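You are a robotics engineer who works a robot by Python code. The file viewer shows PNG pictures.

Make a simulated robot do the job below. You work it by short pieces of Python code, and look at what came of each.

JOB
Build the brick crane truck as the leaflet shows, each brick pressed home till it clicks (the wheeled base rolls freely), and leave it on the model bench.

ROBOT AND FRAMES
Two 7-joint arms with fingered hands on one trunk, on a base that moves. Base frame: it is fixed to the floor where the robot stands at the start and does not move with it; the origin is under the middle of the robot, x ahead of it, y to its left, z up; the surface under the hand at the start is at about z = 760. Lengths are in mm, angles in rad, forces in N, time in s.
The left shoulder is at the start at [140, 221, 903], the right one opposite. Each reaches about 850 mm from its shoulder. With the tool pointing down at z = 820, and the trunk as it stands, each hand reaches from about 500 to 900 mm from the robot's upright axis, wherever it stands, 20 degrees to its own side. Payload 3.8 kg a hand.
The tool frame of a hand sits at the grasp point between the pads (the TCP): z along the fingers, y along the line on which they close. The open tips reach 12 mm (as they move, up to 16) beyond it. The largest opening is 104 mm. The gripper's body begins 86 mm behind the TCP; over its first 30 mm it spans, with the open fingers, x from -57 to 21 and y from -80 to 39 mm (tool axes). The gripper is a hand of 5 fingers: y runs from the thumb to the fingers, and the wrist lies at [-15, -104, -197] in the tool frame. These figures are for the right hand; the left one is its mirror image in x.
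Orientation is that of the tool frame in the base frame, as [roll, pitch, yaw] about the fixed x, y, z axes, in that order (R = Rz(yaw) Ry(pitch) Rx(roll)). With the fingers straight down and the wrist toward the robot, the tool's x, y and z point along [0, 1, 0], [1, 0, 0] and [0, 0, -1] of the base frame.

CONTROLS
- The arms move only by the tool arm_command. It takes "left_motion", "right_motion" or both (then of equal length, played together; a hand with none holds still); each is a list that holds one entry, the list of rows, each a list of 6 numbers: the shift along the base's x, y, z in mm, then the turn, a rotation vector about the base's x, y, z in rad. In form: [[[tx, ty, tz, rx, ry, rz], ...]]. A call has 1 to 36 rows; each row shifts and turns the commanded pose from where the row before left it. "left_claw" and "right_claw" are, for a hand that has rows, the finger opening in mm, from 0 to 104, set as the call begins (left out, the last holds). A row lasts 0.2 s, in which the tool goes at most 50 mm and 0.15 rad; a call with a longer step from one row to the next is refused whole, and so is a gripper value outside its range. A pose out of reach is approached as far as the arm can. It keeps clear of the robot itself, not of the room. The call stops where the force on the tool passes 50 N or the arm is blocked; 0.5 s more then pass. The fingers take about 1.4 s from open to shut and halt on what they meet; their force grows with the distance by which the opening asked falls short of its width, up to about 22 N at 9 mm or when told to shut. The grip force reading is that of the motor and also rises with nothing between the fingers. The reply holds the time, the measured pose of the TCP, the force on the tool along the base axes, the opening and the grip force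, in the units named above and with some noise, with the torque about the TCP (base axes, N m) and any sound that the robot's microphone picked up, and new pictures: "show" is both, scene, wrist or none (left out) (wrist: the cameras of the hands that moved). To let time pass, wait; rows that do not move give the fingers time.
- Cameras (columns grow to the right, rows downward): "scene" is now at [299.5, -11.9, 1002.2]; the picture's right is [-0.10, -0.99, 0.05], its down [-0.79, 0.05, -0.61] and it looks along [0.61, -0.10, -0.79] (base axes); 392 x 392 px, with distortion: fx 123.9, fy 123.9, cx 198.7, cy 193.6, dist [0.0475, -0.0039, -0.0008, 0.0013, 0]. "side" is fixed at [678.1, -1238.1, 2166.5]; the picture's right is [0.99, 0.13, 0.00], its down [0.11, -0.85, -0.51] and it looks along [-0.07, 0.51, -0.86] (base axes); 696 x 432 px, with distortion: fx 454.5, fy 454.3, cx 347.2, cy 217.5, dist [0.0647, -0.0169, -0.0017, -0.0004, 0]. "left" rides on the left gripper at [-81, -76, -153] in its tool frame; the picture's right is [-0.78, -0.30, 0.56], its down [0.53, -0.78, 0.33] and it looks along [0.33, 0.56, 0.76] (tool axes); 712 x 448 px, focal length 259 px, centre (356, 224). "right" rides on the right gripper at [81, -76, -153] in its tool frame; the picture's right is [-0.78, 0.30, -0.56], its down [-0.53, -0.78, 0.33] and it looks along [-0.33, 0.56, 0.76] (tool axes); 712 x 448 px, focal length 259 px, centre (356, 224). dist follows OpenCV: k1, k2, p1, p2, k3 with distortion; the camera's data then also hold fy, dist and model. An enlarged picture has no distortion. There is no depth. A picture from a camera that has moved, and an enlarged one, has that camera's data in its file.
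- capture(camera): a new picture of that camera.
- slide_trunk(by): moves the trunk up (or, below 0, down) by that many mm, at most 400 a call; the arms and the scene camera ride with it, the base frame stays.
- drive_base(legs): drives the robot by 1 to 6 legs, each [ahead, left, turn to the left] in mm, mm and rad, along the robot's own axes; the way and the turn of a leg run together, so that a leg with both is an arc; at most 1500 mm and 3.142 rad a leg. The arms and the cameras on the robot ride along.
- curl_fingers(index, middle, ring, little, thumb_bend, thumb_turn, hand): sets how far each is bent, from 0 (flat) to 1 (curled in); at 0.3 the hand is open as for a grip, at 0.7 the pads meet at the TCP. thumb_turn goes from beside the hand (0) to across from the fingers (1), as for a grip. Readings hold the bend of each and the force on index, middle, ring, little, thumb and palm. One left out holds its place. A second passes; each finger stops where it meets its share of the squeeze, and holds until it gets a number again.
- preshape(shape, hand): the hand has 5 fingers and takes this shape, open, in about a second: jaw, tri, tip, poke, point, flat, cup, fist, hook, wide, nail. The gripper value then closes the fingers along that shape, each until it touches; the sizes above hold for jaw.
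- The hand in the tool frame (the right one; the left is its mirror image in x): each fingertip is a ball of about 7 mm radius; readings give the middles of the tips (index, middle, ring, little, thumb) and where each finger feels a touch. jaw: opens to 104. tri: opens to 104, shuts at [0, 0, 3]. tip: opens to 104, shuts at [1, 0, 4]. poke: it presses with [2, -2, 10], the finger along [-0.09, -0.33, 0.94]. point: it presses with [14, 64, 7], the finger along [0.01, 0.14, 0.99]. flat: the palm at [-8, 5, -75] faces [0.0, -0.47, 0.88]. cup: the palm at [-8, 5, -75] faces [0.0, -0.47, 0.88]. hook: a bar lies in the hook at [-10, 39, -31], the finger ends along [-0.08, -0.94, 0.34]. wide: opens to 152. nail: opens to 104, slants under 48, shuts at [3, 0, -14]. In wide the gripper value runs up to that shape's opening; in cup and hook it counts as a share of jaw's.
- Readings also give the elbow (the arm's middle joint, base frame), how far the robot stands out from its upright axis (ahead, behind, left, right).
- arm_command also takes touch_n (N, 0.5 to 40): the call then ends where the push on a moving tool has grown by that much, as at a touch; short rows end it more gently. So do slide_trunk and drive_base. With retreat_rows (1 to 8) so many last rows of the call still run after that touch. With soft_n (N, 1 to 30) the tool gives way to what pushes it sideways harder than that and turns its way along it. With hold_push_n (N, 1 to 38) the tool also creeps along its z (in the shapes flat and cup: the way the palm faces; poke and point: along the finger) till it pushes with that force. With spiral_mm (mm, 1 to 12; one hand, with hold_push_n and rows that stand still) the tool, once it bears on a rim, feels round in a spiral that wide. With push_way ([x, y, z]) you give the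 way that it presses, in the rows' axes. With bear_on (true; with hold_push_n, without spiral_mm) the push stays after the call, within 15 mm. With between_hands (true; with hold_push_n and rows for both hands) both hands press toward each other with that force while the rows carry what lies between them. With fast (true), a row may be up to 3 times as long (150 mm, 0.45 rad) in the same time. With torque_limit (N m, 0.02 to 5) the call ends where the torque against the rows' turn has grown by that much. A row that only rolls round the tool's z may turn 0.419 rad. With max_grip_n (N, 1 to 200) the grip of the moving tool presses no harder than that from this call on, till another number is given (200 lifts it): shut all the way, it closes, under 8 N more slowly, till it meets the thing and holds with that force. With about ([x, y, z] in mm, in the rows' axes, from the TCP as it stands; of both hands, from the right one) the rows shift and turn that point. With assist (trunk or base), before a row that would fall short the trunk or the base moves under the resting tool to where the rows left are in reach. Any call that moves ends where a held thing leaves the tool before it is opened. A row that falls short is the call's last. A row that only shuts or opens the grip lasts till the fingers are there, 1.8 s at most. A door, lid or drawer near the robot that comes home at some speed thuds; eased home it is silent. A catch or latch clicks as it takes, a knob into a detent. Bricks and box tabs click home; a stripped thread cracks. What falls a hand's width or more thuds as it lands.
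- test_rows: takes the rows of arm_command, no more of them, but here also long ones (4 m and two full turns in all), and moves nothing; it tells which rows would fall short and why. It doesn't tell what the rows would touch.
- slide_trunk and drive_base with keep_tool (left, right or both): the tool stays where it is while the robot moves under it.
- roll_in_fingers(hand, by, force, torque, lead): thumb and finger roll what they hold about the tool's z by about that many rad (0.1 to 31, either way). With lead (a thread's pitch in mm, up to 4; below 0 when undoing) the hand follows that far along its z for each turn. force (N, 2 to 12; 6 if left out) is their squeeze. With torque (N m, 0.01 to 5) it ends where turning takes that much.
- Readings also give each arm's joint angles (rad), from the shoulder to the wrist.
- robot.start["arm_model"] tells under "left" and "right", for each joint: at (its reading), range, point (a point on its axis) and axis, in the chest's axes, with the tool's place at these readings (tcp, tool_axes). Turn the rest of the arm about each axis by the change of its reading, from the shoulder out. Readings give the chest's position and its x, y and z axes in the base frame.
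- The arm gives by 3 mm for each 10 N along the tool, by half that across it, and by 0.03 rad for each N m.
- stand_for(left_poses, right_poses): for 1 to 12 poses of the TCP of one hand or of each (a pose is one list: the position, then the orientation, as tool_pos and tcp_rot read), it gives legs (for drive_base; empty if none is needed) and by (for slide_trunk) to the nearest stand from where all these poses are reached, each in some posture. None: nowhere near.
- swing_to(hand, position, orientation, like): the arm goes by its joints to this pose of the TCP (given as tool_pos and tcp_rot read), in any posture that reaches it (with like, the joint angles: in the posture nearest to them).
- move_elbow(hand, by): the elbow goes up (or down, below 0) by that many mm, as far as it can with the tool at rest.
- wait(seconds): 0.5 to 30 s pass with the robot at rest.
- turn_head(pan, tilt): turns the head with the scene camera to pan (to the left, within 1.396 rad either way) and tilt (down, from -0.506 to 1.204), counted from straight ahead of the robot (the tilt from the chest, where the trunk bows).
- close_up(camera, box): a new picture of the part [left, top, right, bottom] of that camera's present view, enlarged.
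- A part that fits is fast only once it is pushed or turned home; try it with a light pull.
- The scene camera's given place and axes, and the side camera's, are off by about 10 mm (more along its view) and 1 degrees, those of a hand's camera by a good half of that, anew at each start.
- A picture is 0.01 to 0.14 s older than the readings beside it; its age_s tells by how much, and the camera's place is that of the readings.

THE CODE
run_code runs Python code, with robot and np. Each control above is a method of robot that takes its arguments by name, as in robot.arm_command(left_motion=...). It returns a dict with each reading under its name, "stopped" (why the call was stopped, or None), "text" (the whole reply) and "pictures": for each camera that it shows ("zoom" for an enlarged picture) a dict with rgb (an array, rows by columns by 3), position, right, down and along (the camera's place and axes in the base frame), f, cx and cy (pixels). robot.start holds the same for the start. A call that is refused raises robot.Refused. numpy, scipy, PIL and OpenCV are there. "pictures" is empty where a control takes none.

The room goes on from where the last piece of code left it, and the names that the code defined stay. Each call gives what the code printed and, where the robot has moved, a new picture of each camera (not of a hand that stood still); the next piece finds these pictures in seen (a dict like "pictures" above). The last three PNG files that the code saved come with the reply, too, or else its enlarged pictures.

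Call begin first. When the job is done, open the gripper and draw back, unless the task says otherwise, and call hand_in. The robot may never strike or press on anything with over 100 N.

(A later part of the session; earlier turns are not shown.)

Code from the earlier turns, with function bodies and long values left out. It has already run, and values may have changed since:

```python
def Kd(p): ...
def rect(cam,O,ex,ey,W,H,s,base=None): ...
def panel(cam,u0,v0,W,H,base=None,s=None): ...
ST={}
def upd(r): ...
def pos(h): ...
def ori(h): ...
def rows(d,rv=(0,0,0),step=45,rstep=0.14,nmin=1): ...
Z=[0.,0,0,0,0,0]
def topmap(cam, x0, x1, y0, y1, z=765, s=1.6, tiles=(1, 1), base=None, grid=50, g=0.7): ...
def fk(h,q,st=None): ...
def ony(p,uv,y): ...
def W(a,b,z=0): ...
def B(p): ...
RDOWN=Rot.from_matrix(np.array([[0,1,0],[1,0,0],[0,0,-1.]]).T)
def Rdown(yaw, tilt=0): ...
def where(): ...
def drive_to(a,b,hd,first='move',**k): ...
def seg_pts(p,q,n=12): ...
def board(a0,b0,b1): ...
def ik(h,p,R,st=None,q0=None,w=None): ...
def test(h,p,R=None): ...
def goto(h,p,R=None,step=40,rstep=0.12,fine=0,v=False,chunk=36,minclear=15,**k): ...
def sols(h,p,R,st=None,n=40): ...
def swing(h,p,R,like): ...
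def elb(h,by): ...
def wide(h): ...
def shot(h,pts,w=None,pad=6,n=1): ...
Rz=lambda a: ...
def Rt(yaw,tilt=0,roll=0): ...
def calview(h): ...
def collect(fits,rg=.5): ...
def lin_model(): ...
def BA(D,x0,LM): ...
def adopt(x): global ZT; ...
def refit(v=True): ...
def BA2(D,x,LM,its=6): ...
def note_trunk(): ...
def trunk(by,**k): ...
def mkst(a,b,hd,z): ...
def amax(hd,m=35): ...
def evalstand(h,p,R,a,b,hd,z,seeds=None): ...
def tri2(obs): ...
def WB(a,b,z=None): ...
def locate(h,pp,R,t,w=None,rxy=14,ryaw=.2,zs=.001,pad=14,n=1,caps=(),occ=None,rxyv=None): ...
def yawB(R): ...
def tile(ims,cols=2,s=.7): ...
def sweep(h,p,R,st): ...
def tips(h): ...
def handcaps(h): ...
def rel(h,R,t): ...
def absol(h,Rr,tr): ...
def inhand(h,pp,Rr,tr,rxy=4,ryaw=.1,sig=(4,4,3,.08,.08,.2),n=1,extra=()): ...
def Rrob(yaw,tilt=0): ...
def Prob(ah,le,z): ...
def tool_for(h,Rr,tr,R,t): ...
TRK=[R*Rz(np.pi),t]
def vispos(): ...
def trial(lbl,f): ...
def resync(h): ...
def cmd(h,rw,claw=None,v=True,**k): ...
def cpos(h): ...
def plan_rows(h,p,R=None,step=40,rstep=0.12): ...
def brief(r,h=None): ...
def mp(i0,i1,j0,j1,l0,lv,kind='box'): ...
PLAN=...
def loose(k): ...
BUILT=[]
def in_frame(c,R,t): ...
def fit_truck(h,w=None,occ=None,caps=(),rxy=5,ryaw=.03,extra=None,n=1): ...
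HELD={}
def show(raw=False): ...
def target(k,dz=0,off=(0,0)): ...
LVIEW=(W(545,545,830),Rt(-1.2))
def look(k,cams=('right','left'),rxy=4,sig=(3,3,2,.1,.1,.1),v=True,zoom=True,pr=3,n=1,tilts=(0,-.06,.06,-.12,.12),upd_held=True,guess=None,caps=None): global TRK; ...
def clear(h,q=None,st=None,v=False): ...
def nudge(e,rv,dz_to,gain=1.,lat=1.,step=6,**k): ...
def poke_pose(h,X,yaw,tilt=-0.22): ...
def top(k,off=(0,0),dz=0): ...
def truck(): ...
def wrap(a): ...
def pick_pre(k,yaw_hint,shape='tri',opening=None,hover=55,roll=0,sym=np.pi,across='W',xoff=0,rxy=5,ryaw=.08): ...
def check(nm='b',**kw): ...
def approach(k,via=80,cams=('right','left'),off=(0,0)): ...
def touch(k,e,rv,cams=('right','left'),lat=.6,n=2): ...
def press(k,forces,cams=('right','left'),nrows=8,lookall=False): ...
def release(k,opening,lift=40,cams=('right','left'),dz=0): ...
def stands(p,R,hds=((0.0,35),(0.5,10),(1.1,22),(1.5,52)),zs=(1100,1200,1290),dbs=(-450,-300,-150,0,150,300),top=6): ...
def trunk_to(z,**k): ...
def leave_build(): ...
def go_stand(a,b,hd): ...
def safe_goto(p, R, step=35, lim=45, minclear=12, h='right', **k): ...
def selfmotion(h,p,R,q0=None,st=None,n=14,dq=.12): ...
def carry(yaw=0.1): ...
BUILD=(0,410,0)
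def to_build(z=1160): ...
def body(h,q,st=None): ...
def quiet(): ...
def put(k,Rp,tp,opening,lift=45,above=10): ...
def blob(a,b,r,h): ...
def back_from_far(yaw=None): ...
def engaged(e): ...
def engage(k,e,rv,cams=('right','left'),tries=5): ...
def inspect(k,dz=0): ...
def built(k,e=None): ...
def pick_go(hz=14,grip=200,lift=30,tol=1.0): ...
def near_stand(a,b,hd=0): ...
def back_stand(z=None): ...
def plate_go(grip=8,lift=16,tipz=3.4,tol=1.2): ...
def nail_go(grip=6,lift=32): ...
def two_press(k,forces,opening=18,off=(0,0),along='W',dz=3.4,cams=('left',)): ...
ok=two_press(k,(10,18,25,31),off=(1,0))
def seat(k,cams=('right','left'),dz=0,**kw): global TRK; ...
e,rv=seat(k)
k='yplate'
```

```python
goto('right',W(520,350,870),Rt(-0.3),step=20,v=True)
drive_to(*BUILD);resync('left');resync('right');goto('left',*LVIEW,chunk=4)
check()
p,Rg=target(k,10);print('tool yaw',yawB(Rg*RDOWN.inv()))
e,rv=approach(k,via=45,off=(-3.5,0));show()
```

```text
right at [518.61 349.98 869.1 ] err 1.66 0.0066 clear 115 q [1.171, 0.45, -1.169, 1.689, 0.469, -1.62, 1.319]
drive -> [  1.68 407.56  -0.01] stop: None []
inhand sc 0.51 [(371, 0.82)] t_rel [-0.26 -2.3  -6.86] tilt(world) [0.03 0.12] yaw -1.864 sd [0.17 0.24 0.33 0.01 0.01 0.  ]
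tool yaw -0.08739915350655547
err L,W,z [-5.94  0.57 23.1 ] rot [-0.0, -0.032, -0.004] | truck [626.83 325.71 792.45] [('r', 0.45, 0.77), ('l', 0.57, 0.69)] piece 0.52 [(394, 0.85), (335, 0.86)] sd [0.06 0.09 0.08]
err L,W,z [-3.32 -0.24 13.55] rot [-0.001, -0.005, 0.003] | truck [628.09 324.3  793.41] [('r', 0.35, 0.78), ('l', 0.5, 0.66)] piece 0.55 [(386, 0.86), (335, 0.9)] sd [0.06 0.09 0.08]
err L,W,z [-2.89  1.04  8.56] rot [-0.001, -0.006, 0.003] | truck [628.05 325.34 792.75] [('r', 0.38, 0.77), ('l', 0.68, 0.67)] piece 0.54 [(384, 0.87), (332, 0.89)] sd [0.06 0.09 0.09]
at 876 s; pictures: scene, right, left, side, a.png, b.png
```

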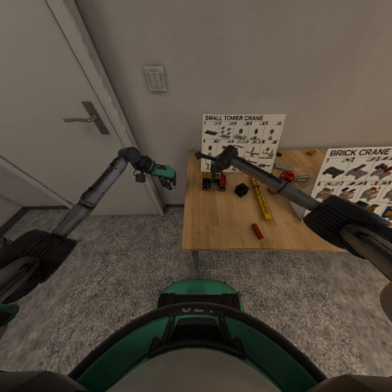

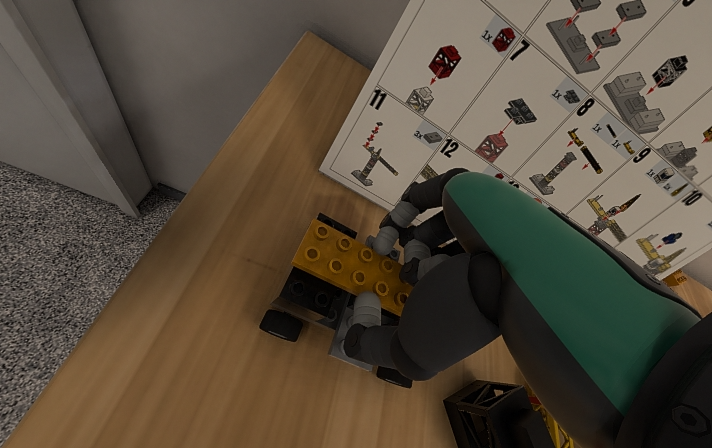

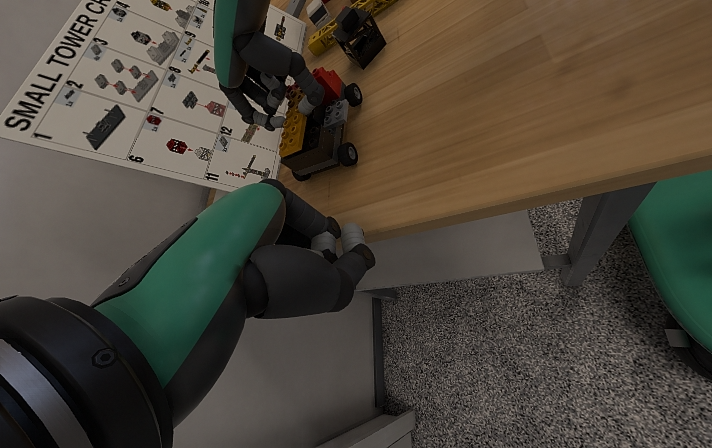

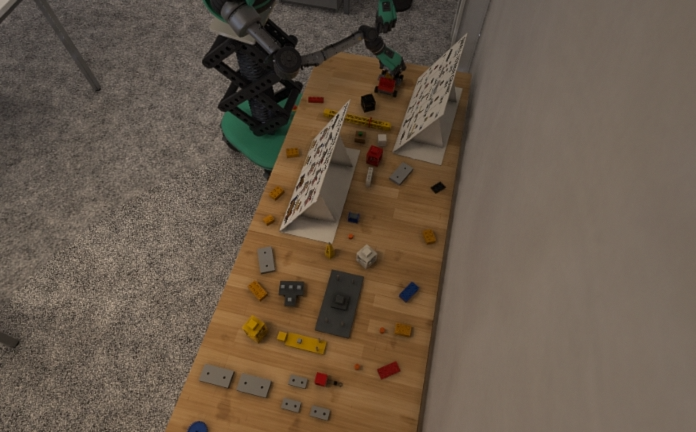

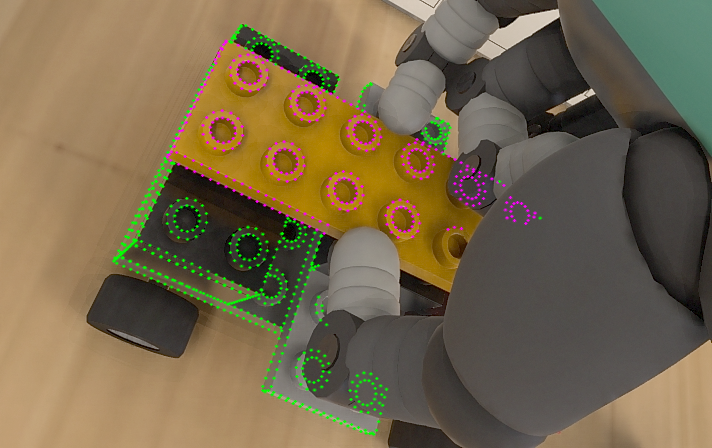

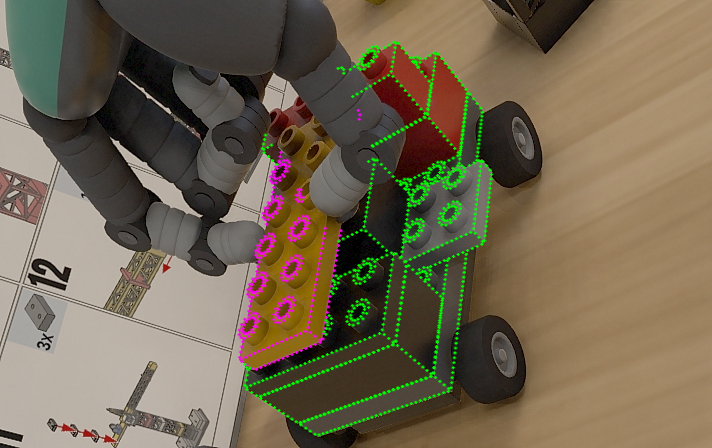

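```python
nudge(e,rv,7.5,lat=.9);e,rv=look(k)
e,rv=engage(k,e,rv);show();print([l for l in ST['text'].split('\n') if 'right_touch' in l])
```

```text
err L,W,z [-1.09  0.41  8.15] rot [-0.001, 0.003, 0.003] | truck [628.59 325.4  792.86] [('r', 0.38, 0.71), ('l', 0.68, 0.65)] piece 0.51 [(391, 0.87), (338, 0.92)] sd [0.06 0.09 0.08]
touch F [-1.2, -0.7, 1.0] stopped []
err L,W,z [0.06 0.65 4.14] rot [-0.014, -0.007, 0.018] | truck [627.39 325.65 792.85] [('r', 0.39, 0.76), ('l', 0.66, 0.64)] piece 0.47 [(386, 0.83), (331, 0.91)] sd [0.06 0.1  0.09]
slide
err L,W,z [-0.06 -0.01  3.58] rot [-0.004, 0.001, -0.001] | truck [627.31 325.05 791.79] [('r', 0.42, 0.77), ('l', 0.47, 0.64)] piece 0.51 [(398, 0.85), (335, 0.92)] sd [0.06 0.09 0.09]
['right_touch: [[-1.0, 15.5, -8.8], -, -, -, [-1.4, -15.7, -8.7]]']
at 880 s; pictures: scene, right, side, a.png, b.png
```

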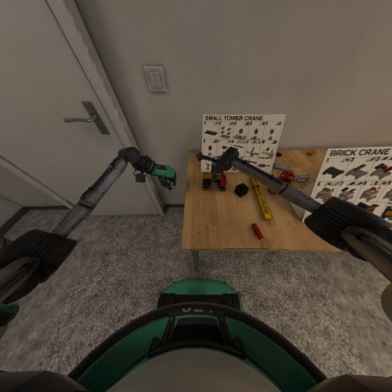

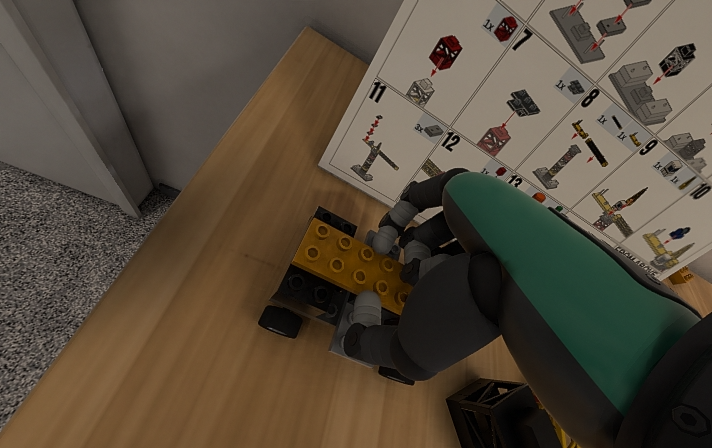

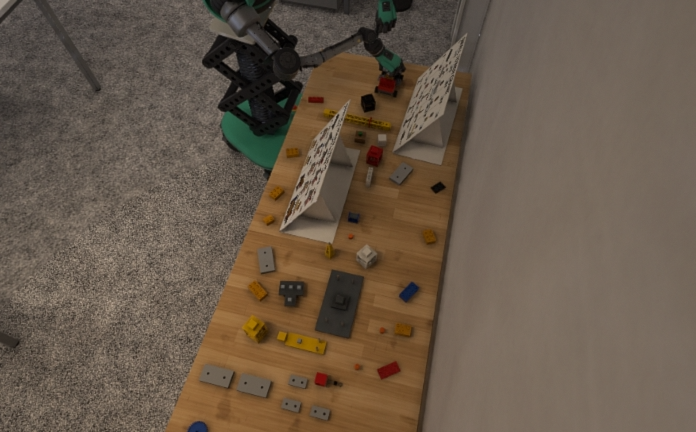

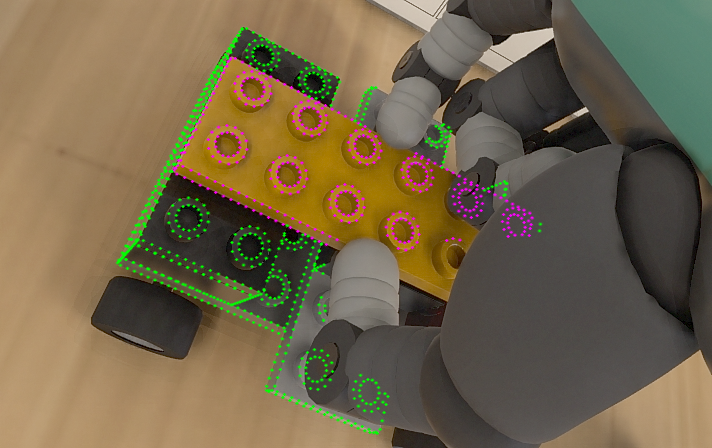

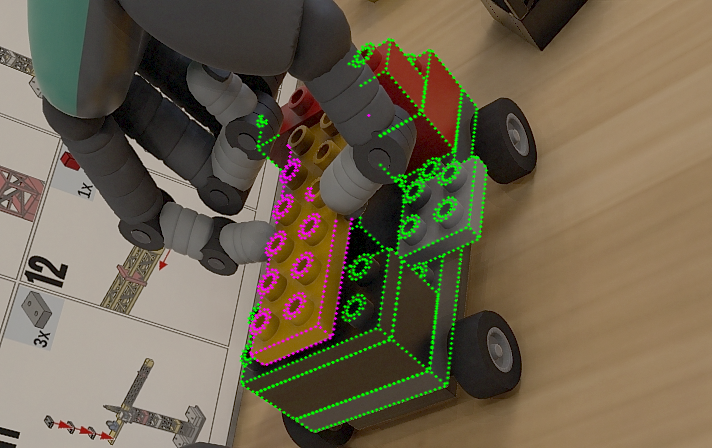

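```python
def nail_release(k,push=5,lift=40):
    r=cmd('right',[Z]*5,hold_push_n=push,push_way=[0,0,-1],v=False)
    cmd('right',[Z]*4,hold_push_n=1,push_way=[0,0,-1],v=False)
    r=cmd('right',[Z],claw=33,v=False);r=cmd('right',[Z],claw=40,v=False)
    r=cmd('right',rows([0,0,lift],step=6)+[Z]*2,v=False)
    return seat(k,dz=3.3,rxy=7)
e,rv=nail_release(k,lift=55)
ok=two_press(k,(10,18,25,31),opening=4,off=(-8,0),dz=7.4)
e,rv=inspect(k,dz=0 if ok else 2)
if ok: built(k,e)
show()
```

```text
err L,W,z [-0.04 -0.01  3.52] rot [0.008, 0.001, -0.001] | truck [628.29 323.79 792.39] [('r', 0.69, 0.76), ('l', 0.62, 0.66)] piece 0.72 [(407, 0.98), (493, 0.95)] sd [0.05 0.06 0.06]
tips [[1.4, 8.3, 2.6], [0.4, -9.1, 1.3]]
right t 898.0 B [629.24 348.41 840.6 ] F [-4.8, 0.6, 7.6] M [0.01, 0.12, 0.01] open 6.4 ff [0.0, 0.1, 0.0, 0.1, 14.6, 0.1] stop: 
  tips in truck [[-10.9, 1.2, 14.2], [-8.5, -8.6, 14.3]]
err L,W,z [1.28 2.39 3.29] rot [0.02, 0.008, -0.04] | truck [628.2  327.29 791.04] [('l', 0.58, 0.65)] piece 0.12 [(336, 0.41)] sd [1.11 0.98 0.74]
err L,W,z [-0.52 -0.37  3.37] rot [-0.028, -0.003, -0.003] | truck [628.16 327.32 791.09] [('l', 0.59, 0.65)] piece 0.67 [(356, 0.85)] sd [0.75 0.68 0.52]
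right t 900.1 B [628.92 350.08 836.1 ] F [-6.1, 1.5, 18.2] M [0.01, 0.15, 0.04] open 7.0 ff [0.1, 0.0, 0.0, 0.0, 19.3, 0.0] stop: 
  tips in truck [[-10.1, 0.7, 9.7], [-6.1, -10.7, 10.0]]
err L,W,z [-1.27 -0.91  2.79] rot [0.113, 0.0, 0.0] | truck [628.37 325.82 792.58] [('l', 0.54, 0.66)] piece 0.42 [(304, 0.95)] sd [0.79 0.71 0.54]
right t 902.3 B [628.65 349.85 836.  ] F [-8.7, 1.7, 25.3] M [0.05, 0.21, -0.01] open 7.6 ff [0.0, 0.1, 0.0, 0.0, 28.7, 0.1] stop: 
  tips in truck [[-11.3, 0.2, 9.6], [-7.3, -11.2, 9.9]]
err L,W,z [0.92 1.27 2.95] rot [0.002, -0.022, 0.041] | truck [627.67 327.28 791.14] [('l', 0.55, 0.65)] piece 0.24 [(290, 0.33)] sd [1.15 1.08 0.8 ]
err L,W,z [0.01 0.28 3.44] rot [0.036, -0.024, 0.041] | truck [627.62 327.34 791.12] [('l', 0.56, 0.67)] piece 0.21 [(297, 0.37)] sd [1.09 1.01 0.76]
right t 904.5 B [627.88 351.16 837.2 ] F [-9.3, 2.5, 30.9] M [0.01, 0.29, -0.03] open 8.3 ff [0.0, 0.1, 0.0, 0.1, 38.8, 0.0] stop: 
  tips in truck [[-10.1, 0.1, 12.3], [-5.2, -8.9, 11.8]]
err L,W,z [-0.79 -0.43  3.95] rot [0.015, -0.018, 0.051] | truck [629.24 327.11 791.41] [('l', 0.55, 0.66)] piece 0.2 [(299, 0.34)] sd [1.12 1.06 0.79]
err L,W,z [-0.2   0.25  3.61] rot [0.03, -0.024, 0.048] | truck [629.28 327.07 791.4 ] [('l', 0.56, 0.65)] piece 0.2 [(298, 0.33)] sd [1.14 1.08 0.8 ]
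err L,W,z [-2.88 -3.    1.88] rot [-0.036, 0.021, 0.008] | truck [630.96 321.25 792.09] [('r', 0.24, 0.83), ('l', 0.38, 0.65)] piece 0.12 [(509, 0.43), (488, 0.38)] sd [0.09 0.1  0.1 ]
err L,W,z [0.02 0.19 1.73] rot [0.106, -0.005, -0.002] | truck [631.   321.23 791.99] [('r', 0.71, 0.86), ('l', 0.57, 0.66)] piece 0.65 [(513, 0.98), (492, 0.96)] sd [0.04 0.05 0.05]
at 909 s; pictures: scene, right, side, a.png, b.png
```

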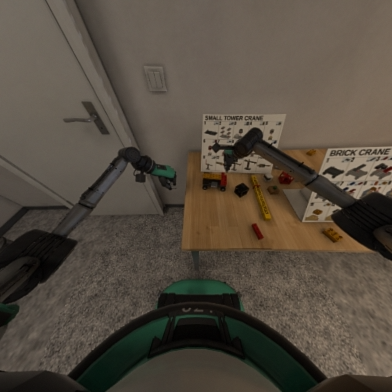

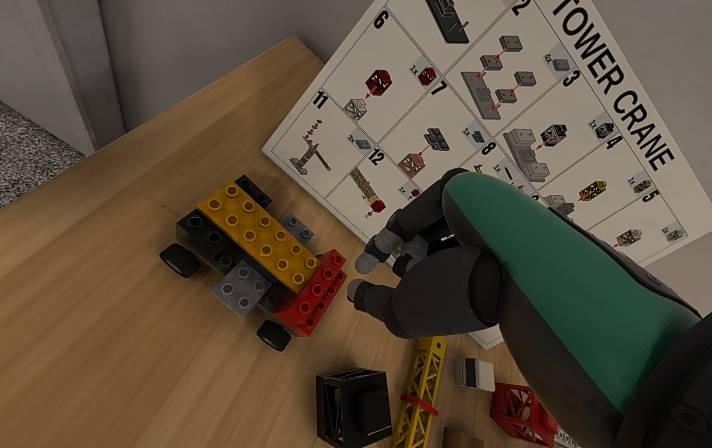

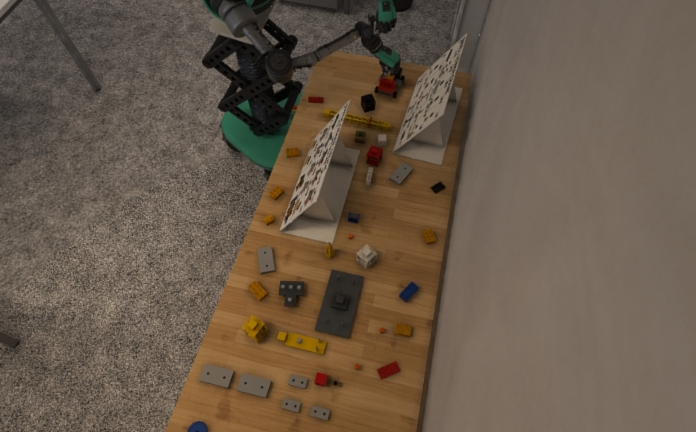

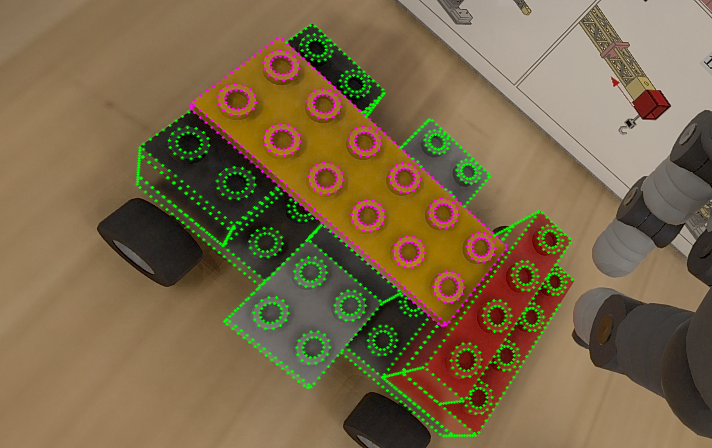

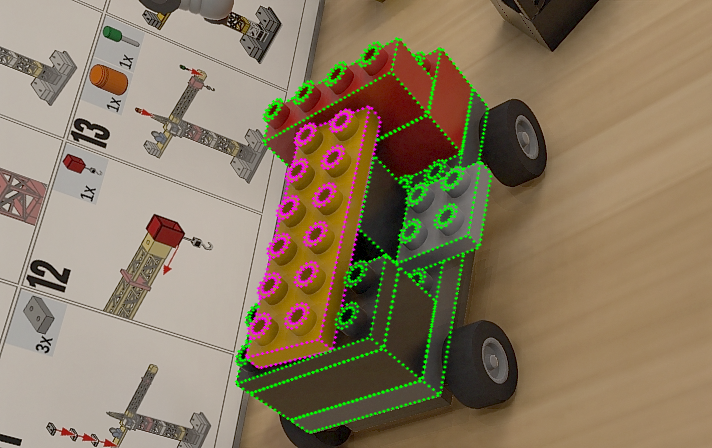

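```python
def poke_press(k,forces,off=(0,0),dz=3.4,tilt=-0.38,yaw=0.0,cams=('left',),lift=35,after=None):
    if ST['right_shape']!='poke': upd(robot.preshape(shape='poke',hand='right'))
    Rg=Rt(yaw,tilt);X=top(k,off,dz+7.5)
    goto('right',np.r_[X[:2],max(pos('right')[2],X[2]+30)],Rg,step=25,chunk=4)
    tip=np.array(ST['right_fingertips'][0]);p=X-Rg.apply(tip)
    goto('right',p+[0,0,14],Rg,step=15);tip=np.array(ST['right_fingertips'][0]);p=X-Rg.apply(tip)
    goto('right',p+[0,0,7],Rg,step=6)
    r=cmd('right',rows([0,0,-14],step=1.5),touch_n=2.5,v=False)
    ok=False
    for f in forces:
        r=cmd('right',[Z]*8,hold_push_n=f,push_way=[0,0,-1]);ok='click' in r['text']
        print('  tip in truck',TRK[0].inv().apply(tips('right')[0]-top(k)).round(1).tolist(),r['right_fingertips'][0])
        if ok or r['stopped']: break
    cmd('right',[Z]*6,hold_push_n=1.5,push_way=[0,0,-1],v=False)
    cmd('right',rows([0,0,lift],step=7),v=False)
    return ok
ok=poke_press(k,(8,15,22,27),off=(-8,7),dz=6.5)
e,rv=inspect(k,dz=0 if ok else 2)
if ok: built(k,e)
show()
```

```text
right t 918.0 B [640.96 342.08 836.6 ] F [-0.3, -0.2, 9.7] M [0.01, -0.02, 0.03] open 0.0 ff [8.5, 0.1, 0.1, 0.0, 0.0, 0.0] stop: 
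  tip in truck [-8.6, 8.8, 9.9] [2.4, 0.9, 2.8]
right t 920.2 B [644.26 342.31 834.6 ] F [4.3, -1.0, 13.9] M [0.03, -0.06, -0.02] open 0.0 ff [15.1, 0.1, 0.0, 0.0, 0.0, 0.1] stop: 
  tip in truck [-9.6, 10.5, 8.0] [3.0, -0.4, 2.1]
right t 922.4 B [642.32 343.26 833.5 ] F [3.5, -0.9, 20.4] M [0.05, 0.01, -0.01] open 0.0 ff [20.8, 0.0, 0.1, 0.1, 0.1, 0.0] stop: 
  tip in truck [-10.5, 7.1, 6.5] [3.3, -1.8, 2.0]
right t 924.3 B [641.31 344.04 834.6 ] F [0.8, -0.2, 26.5] M [0.07, -0.06, -0.01] open 0.0 ff [26.8, 0.0, 0.0, 0.1, 0.1, 0.0] stop: 
  tip in truck [-9.5, 8.0, 7.0] [1.4, -0.4, 3.2]
err L,W,z [ 0.02 -0.02  0.62] rot [-0.021, -0.004, -0.002] | truck [630.68 322.68 793.1 ] [('r', 0.69, 0.87), ('l', 0.59, 0.66)] piece 0.71 [(513, 0.98), (488, 0.96)] sd [0.04 0.05 0.05]
at 930 s; pictures: scene, right, side, a.png, b.png
```

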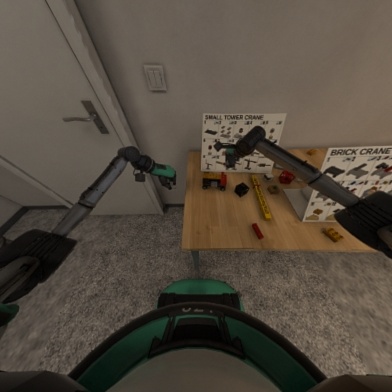

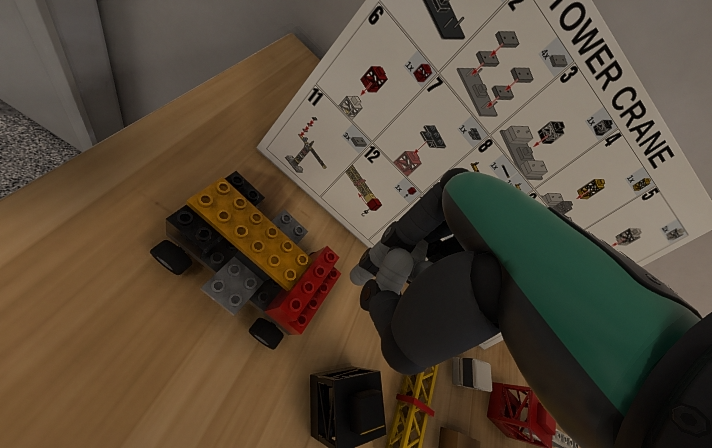

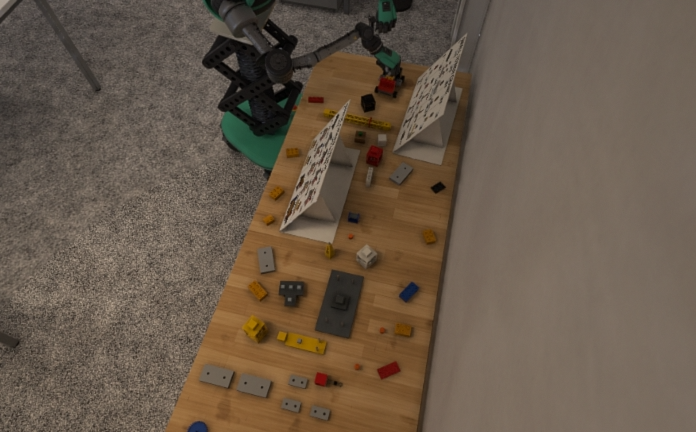

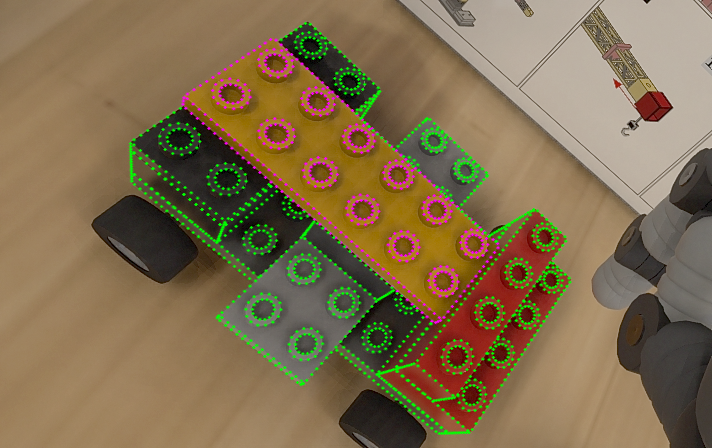

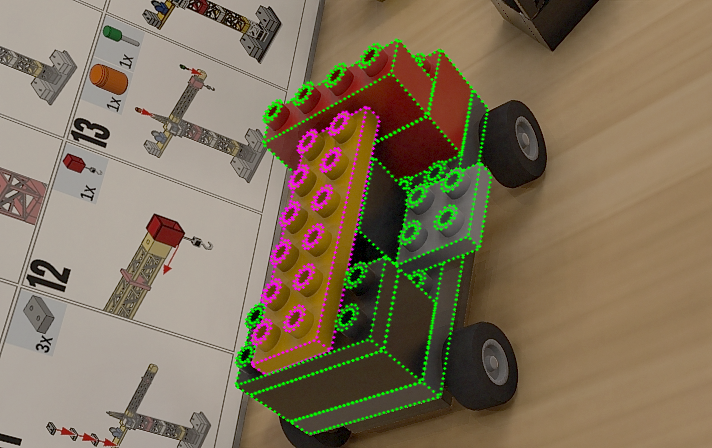

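```python
ok=poke_press(k,(10,20,26,32),off=(-8,-1.5),dz=4)
e,rv=inspect(k,dz=0)
if ok: built(k,e)
show()
```

```text
right t 937.3 B [630.67 344.46 834.3 ] F [-0.4, 0.1, 8.9] M [0.02, 0.02, -0.02] open 0.0 ff [12.0, 0.0, 0.0, 0.1, 0.1, 0.1] stop: 
  tip in truck [-8.1, -0.8, 7.0] [2.2, 1.0, 3.4]
right t 939.2 B [633.67 343.85 834.2 ] F [6.2, -1.8, 20.3] M [0.06, 0.02, 0.0] open 0.0 ff [27.9, 0.0, 0.0, 0.1, 0.1, 0.0] stop: 
   > heard: click
  tip in truck [-8.6, -2.3, 6.8] [3.5, -3.1, 1.8]
err L,W,z [0.02 0.04 0.17] rot [0.011, -0.004, -0.002] | truck [627.69 323.77 792.83] [('r', 0.7, 0.87), ('l', 0.59, 0.69)] piece 0.24 [(512, 0.98), (488, 0.97)] sd [0.04 0.05 0.05]
at 945 s; pictures: scene, right, side, a.png, b.png
```

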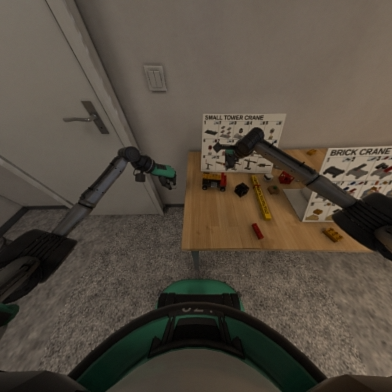

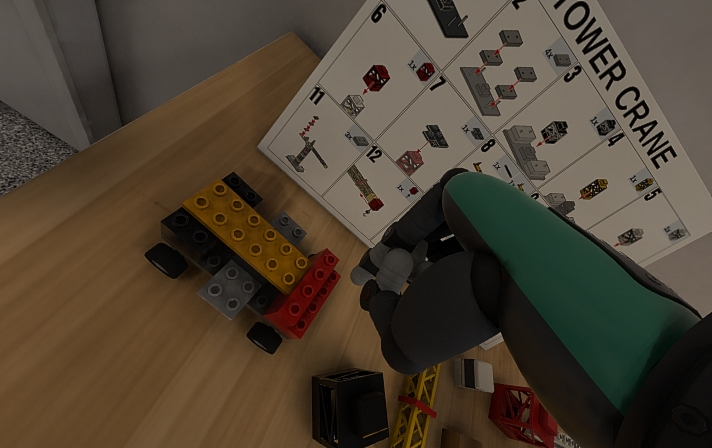

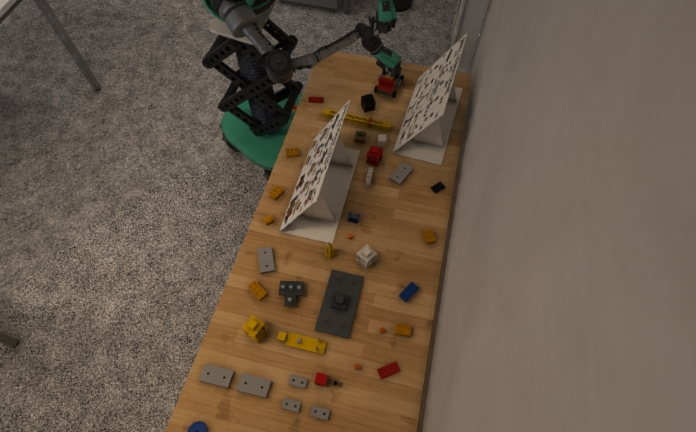

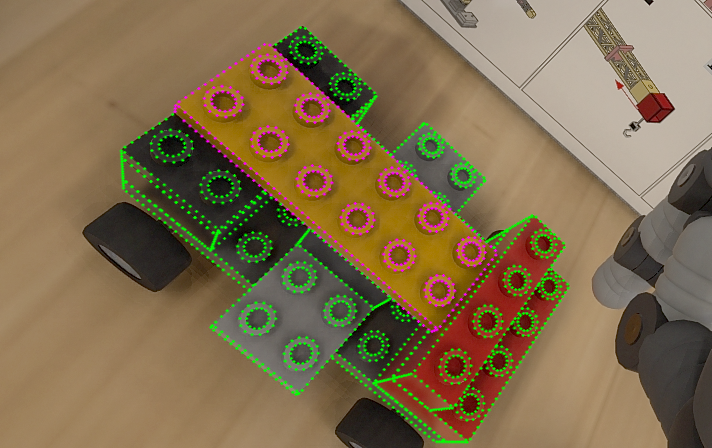

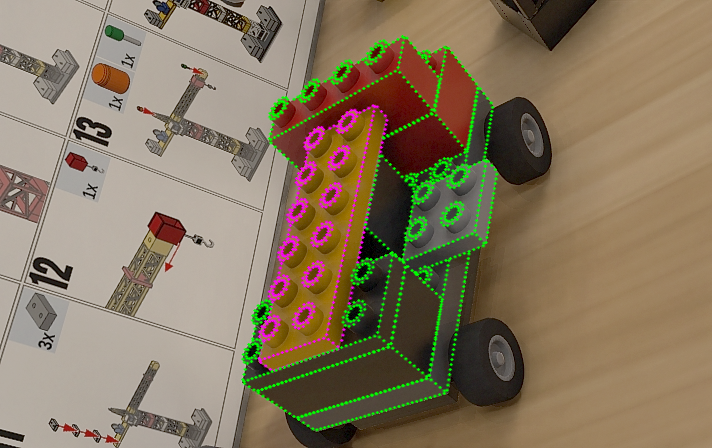

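```python
goto('right',W(540,250,930),Rt(0.15),v=True)
near_stand(-170,410)
k='r14b';pick_pre(k,0.2,shape='tip');pick_go()
back_stand(930)
e,rv=approach(k);e,rv=engage(k,e,rv);show()
```

```text
right at [539.93 249.4  928.3 ] err 1.81 0.0042 clear 92 q [1.103, 0.876, -0.935, 1.976, 0.824, -1.368, 0.763]
drive -> [-174.16  413.41   -0.  ] stop: None []
right at [354.68 163.66 834.4 ] err 1.89 0.0076 clear 115 q [0.857, 1.124, -0.93, 1.943, 0.846, -0.998, 0.618]
r14b [352.5  163.   760.81] yaw 0.201 0.71 [(253, 0.96)] {'upper': 453, 'elbow': 428, 'fore': 194, 'wrist': 176, 'palm': 170, 'cam': 160, 'fing': 114}
at grasp: off [0.09 1.93 0.02] [(252, 0.89)] 103
right t 958.4 B [351.58 162.65 778.4 ] F [0.6, -0.5, 0.6] M [0.0, 0.01, 0.03] open 54.4 ff [21.9, 0.0, 0.1, 0.0, 22.0, 0.1] stop: 
inhand sc 0.54 [(200, 0.93)] t_rel [-0.93 -0.7  17.11] tilt(world) [-0.01  0.01] yaw -1.355 sd [0.62 0.38 0.79 0.01 0.01 0.01]
drive -> [  1.07 412.22   0.  ] stop: None []
err L,W,z [ 0.36 -0.1  25.95] rot [-0.011, 0.003, -0.008] | truck [627.55 323.97 791.78] [('r', 0.71, 0.91), ('l', 0.66, 0.61)] piece 0.58 [(197, 0.94), (177, 0.86)] sd [0.14 0.12 0.08]
err L,W,z [ 0.57  0.44 13.63] rot [-0.001, 0.005, -0.008] | truck [626.75 324.29 793.37] [('r', 0.69, 0.91), ('l', 0.64, 0.65)] piece 0.53 [(197, 0.92), (174, 0.86)] sd [0.13 0.13 0.09]
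err L,W,z [-0.01  0.96  8.13] rot [0.009, -0.0, 0.002] | truck [628.4  324.66 791.89] [('r', 0.71, 0.9), ('l', 0.54, 0.64)] piece 0.53 [(197, 0.91), (178, 0.85)] sd [0.14 0.13 0.09]
touch F [0.5, 0.4, 1.6] stopped []
err L,W,z [ 0.97 -0.14  4.61] rot [0.005, 0.025, 0.003] | truck [627.31 324.46 792.41] [('r', 0.72, 0.9), ('l', 0.67, 0.67)] piece 0.54 [(193, 0.92), (172, 0.87)] sd [0.14 0.13 0.09]
again
err L,W,z [-0.02 -0.4   7.88] rot [0.0, -0.021, -0.003] | truck [628.08 323.77 792.59] [('r', 0.72, 0.91), ('l', 0.54, 0.64)] piece 0.53 [(201, 0.92), (182, 0.86)] sd [0.14 0.14 0.1 ]
touch F [0.9, 0.3, 0.7] stopped []
err L,W,z [-0.07 -0.04  3.73] rot [0.002, -0.031, -0.0] | truck [627.07 322.52 793.54] [('r', 0.67, 0.91), ('l', 0.68, 0.69)] piece 0.58 [(191, 0.95), (173, 0.9)] sd [0.14 0.13 0.1 ]
at 976 s; pictures: scene, right, side, a.png, b.png
```

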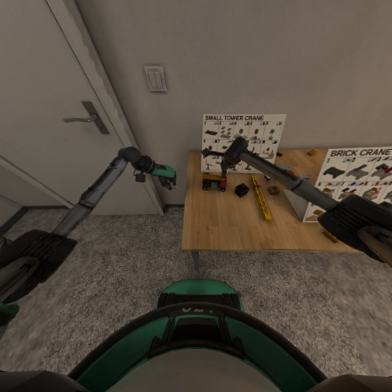

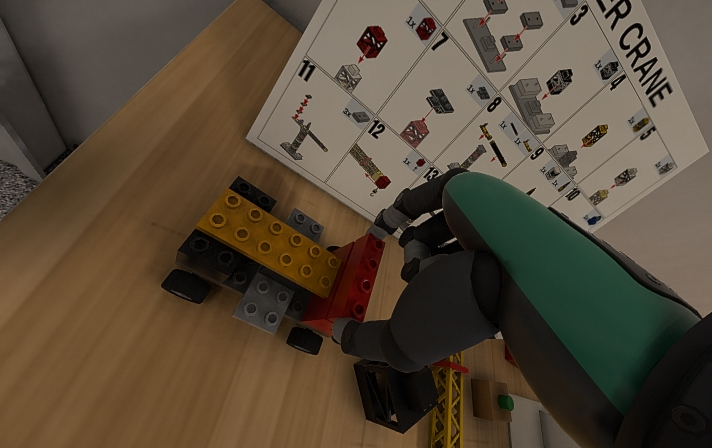

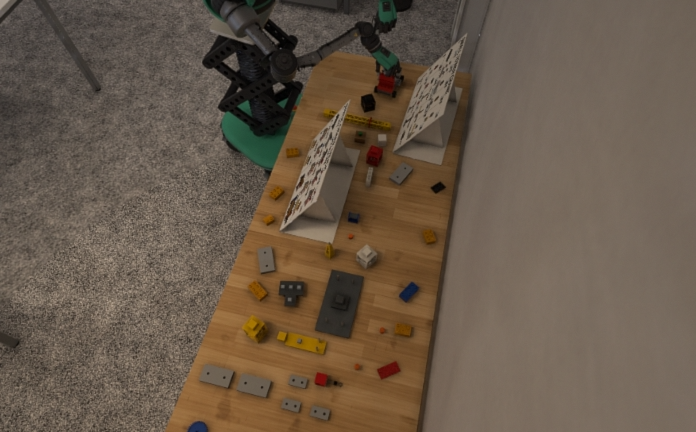

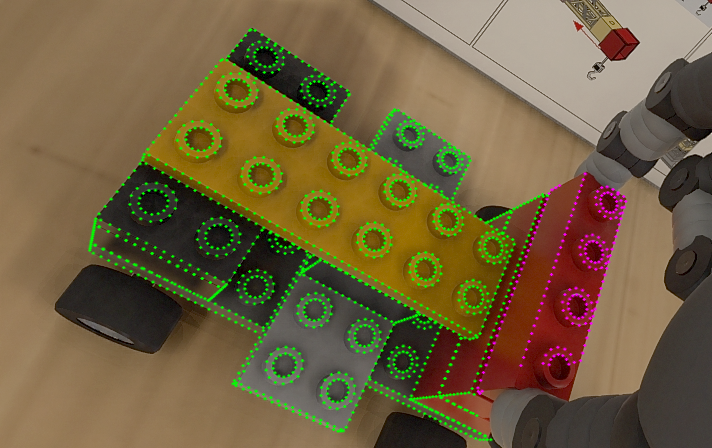

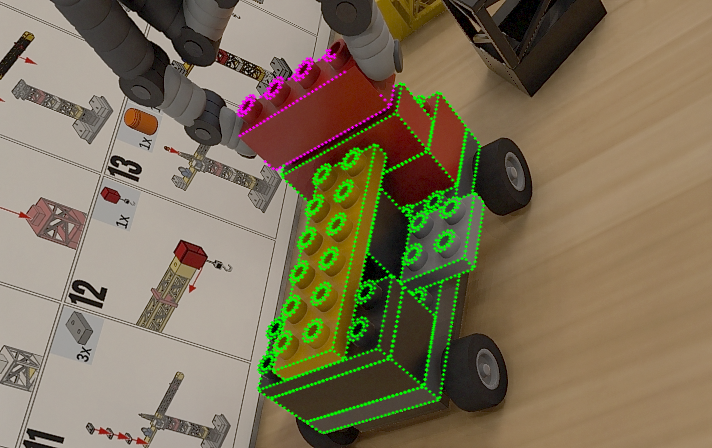

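```python
ok,e,rv=press(k,(8,14,19),lookall=True)
if ok:
    release(k,78);e,rv=inspect(k);built(k,e)
show()
```

```text
right t 977.3 B [623.66 284.65 849.2 ] F [-0.3, -0.4, 8.0] M [-0.01, 0.06, -0.03] open 53.9 ff [21.3, 0.1, 0.1, 0.1, 22.1, 0.1] stop: 
err L,W,z [-0.09  0.    3.38] rot [0.003, -0.048, -0.001] | truck [628.58 323.98 792.68] [('r', 0.71, 0.9), ('l', 0.66, 0.68)] piece 0.55 [(203, 0.96), (179, 0.91)] sd [0.14 0.13 0.09]
right t 979.1 B [623.01 286.58 847.9 ] F [-0.3, 0.5, 12.9] M [0.04, 0.08, 0.01] open 53.9 ff [21.2, 0.0, 0.0, 0.0, 22.6, 0.0] stop: 
   > heard: click
err L,W,z [-0.15 -0.05  0.5 ] rot [0.002, 0.001, -0.001] | truck [628.33 325.29 792.  ] [('r', 0.71, 0.89), ('l', 0.66, 0.67)] piece 0.51 [(197, 0.92), (178, 0.85)] sd [0.16 0.13 0.09]
right t 984.6 B [624.22 285.03 887.4 ] F [-0.5, 0.0, -0.4] M [-0.02, 0.0, -0.01] open 78.4 ff [0.0, 0.0, 0.0, 0.0, 0.1, 0.0] stop: 
err L,W,z [-0.31 -0.12  0.62] rot [0.003, 0.006, -0.0] | truck [627.21 322.58 792.7 ] [('r', 0.72, 0.89), ('l', 0.68, 0.69)] piece 0.23 [(253, 0.95), (228, 0.9)] sd [0.15 0.09 0.08]
err L,W,z [-0.03 -0.05  0.6 ] rot [0.003, -0.003, 0.0] | truck [627.25 322.42 792.54] [('r', 0.73, 0.87), ('l', 0.68, 0.68)] piece 0.73 [(253, 0.98), (228, 0.88)] sd [0.11 0.09 0.07]
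at 986 s; pictures: scene, right, side, a.png, b.png
```

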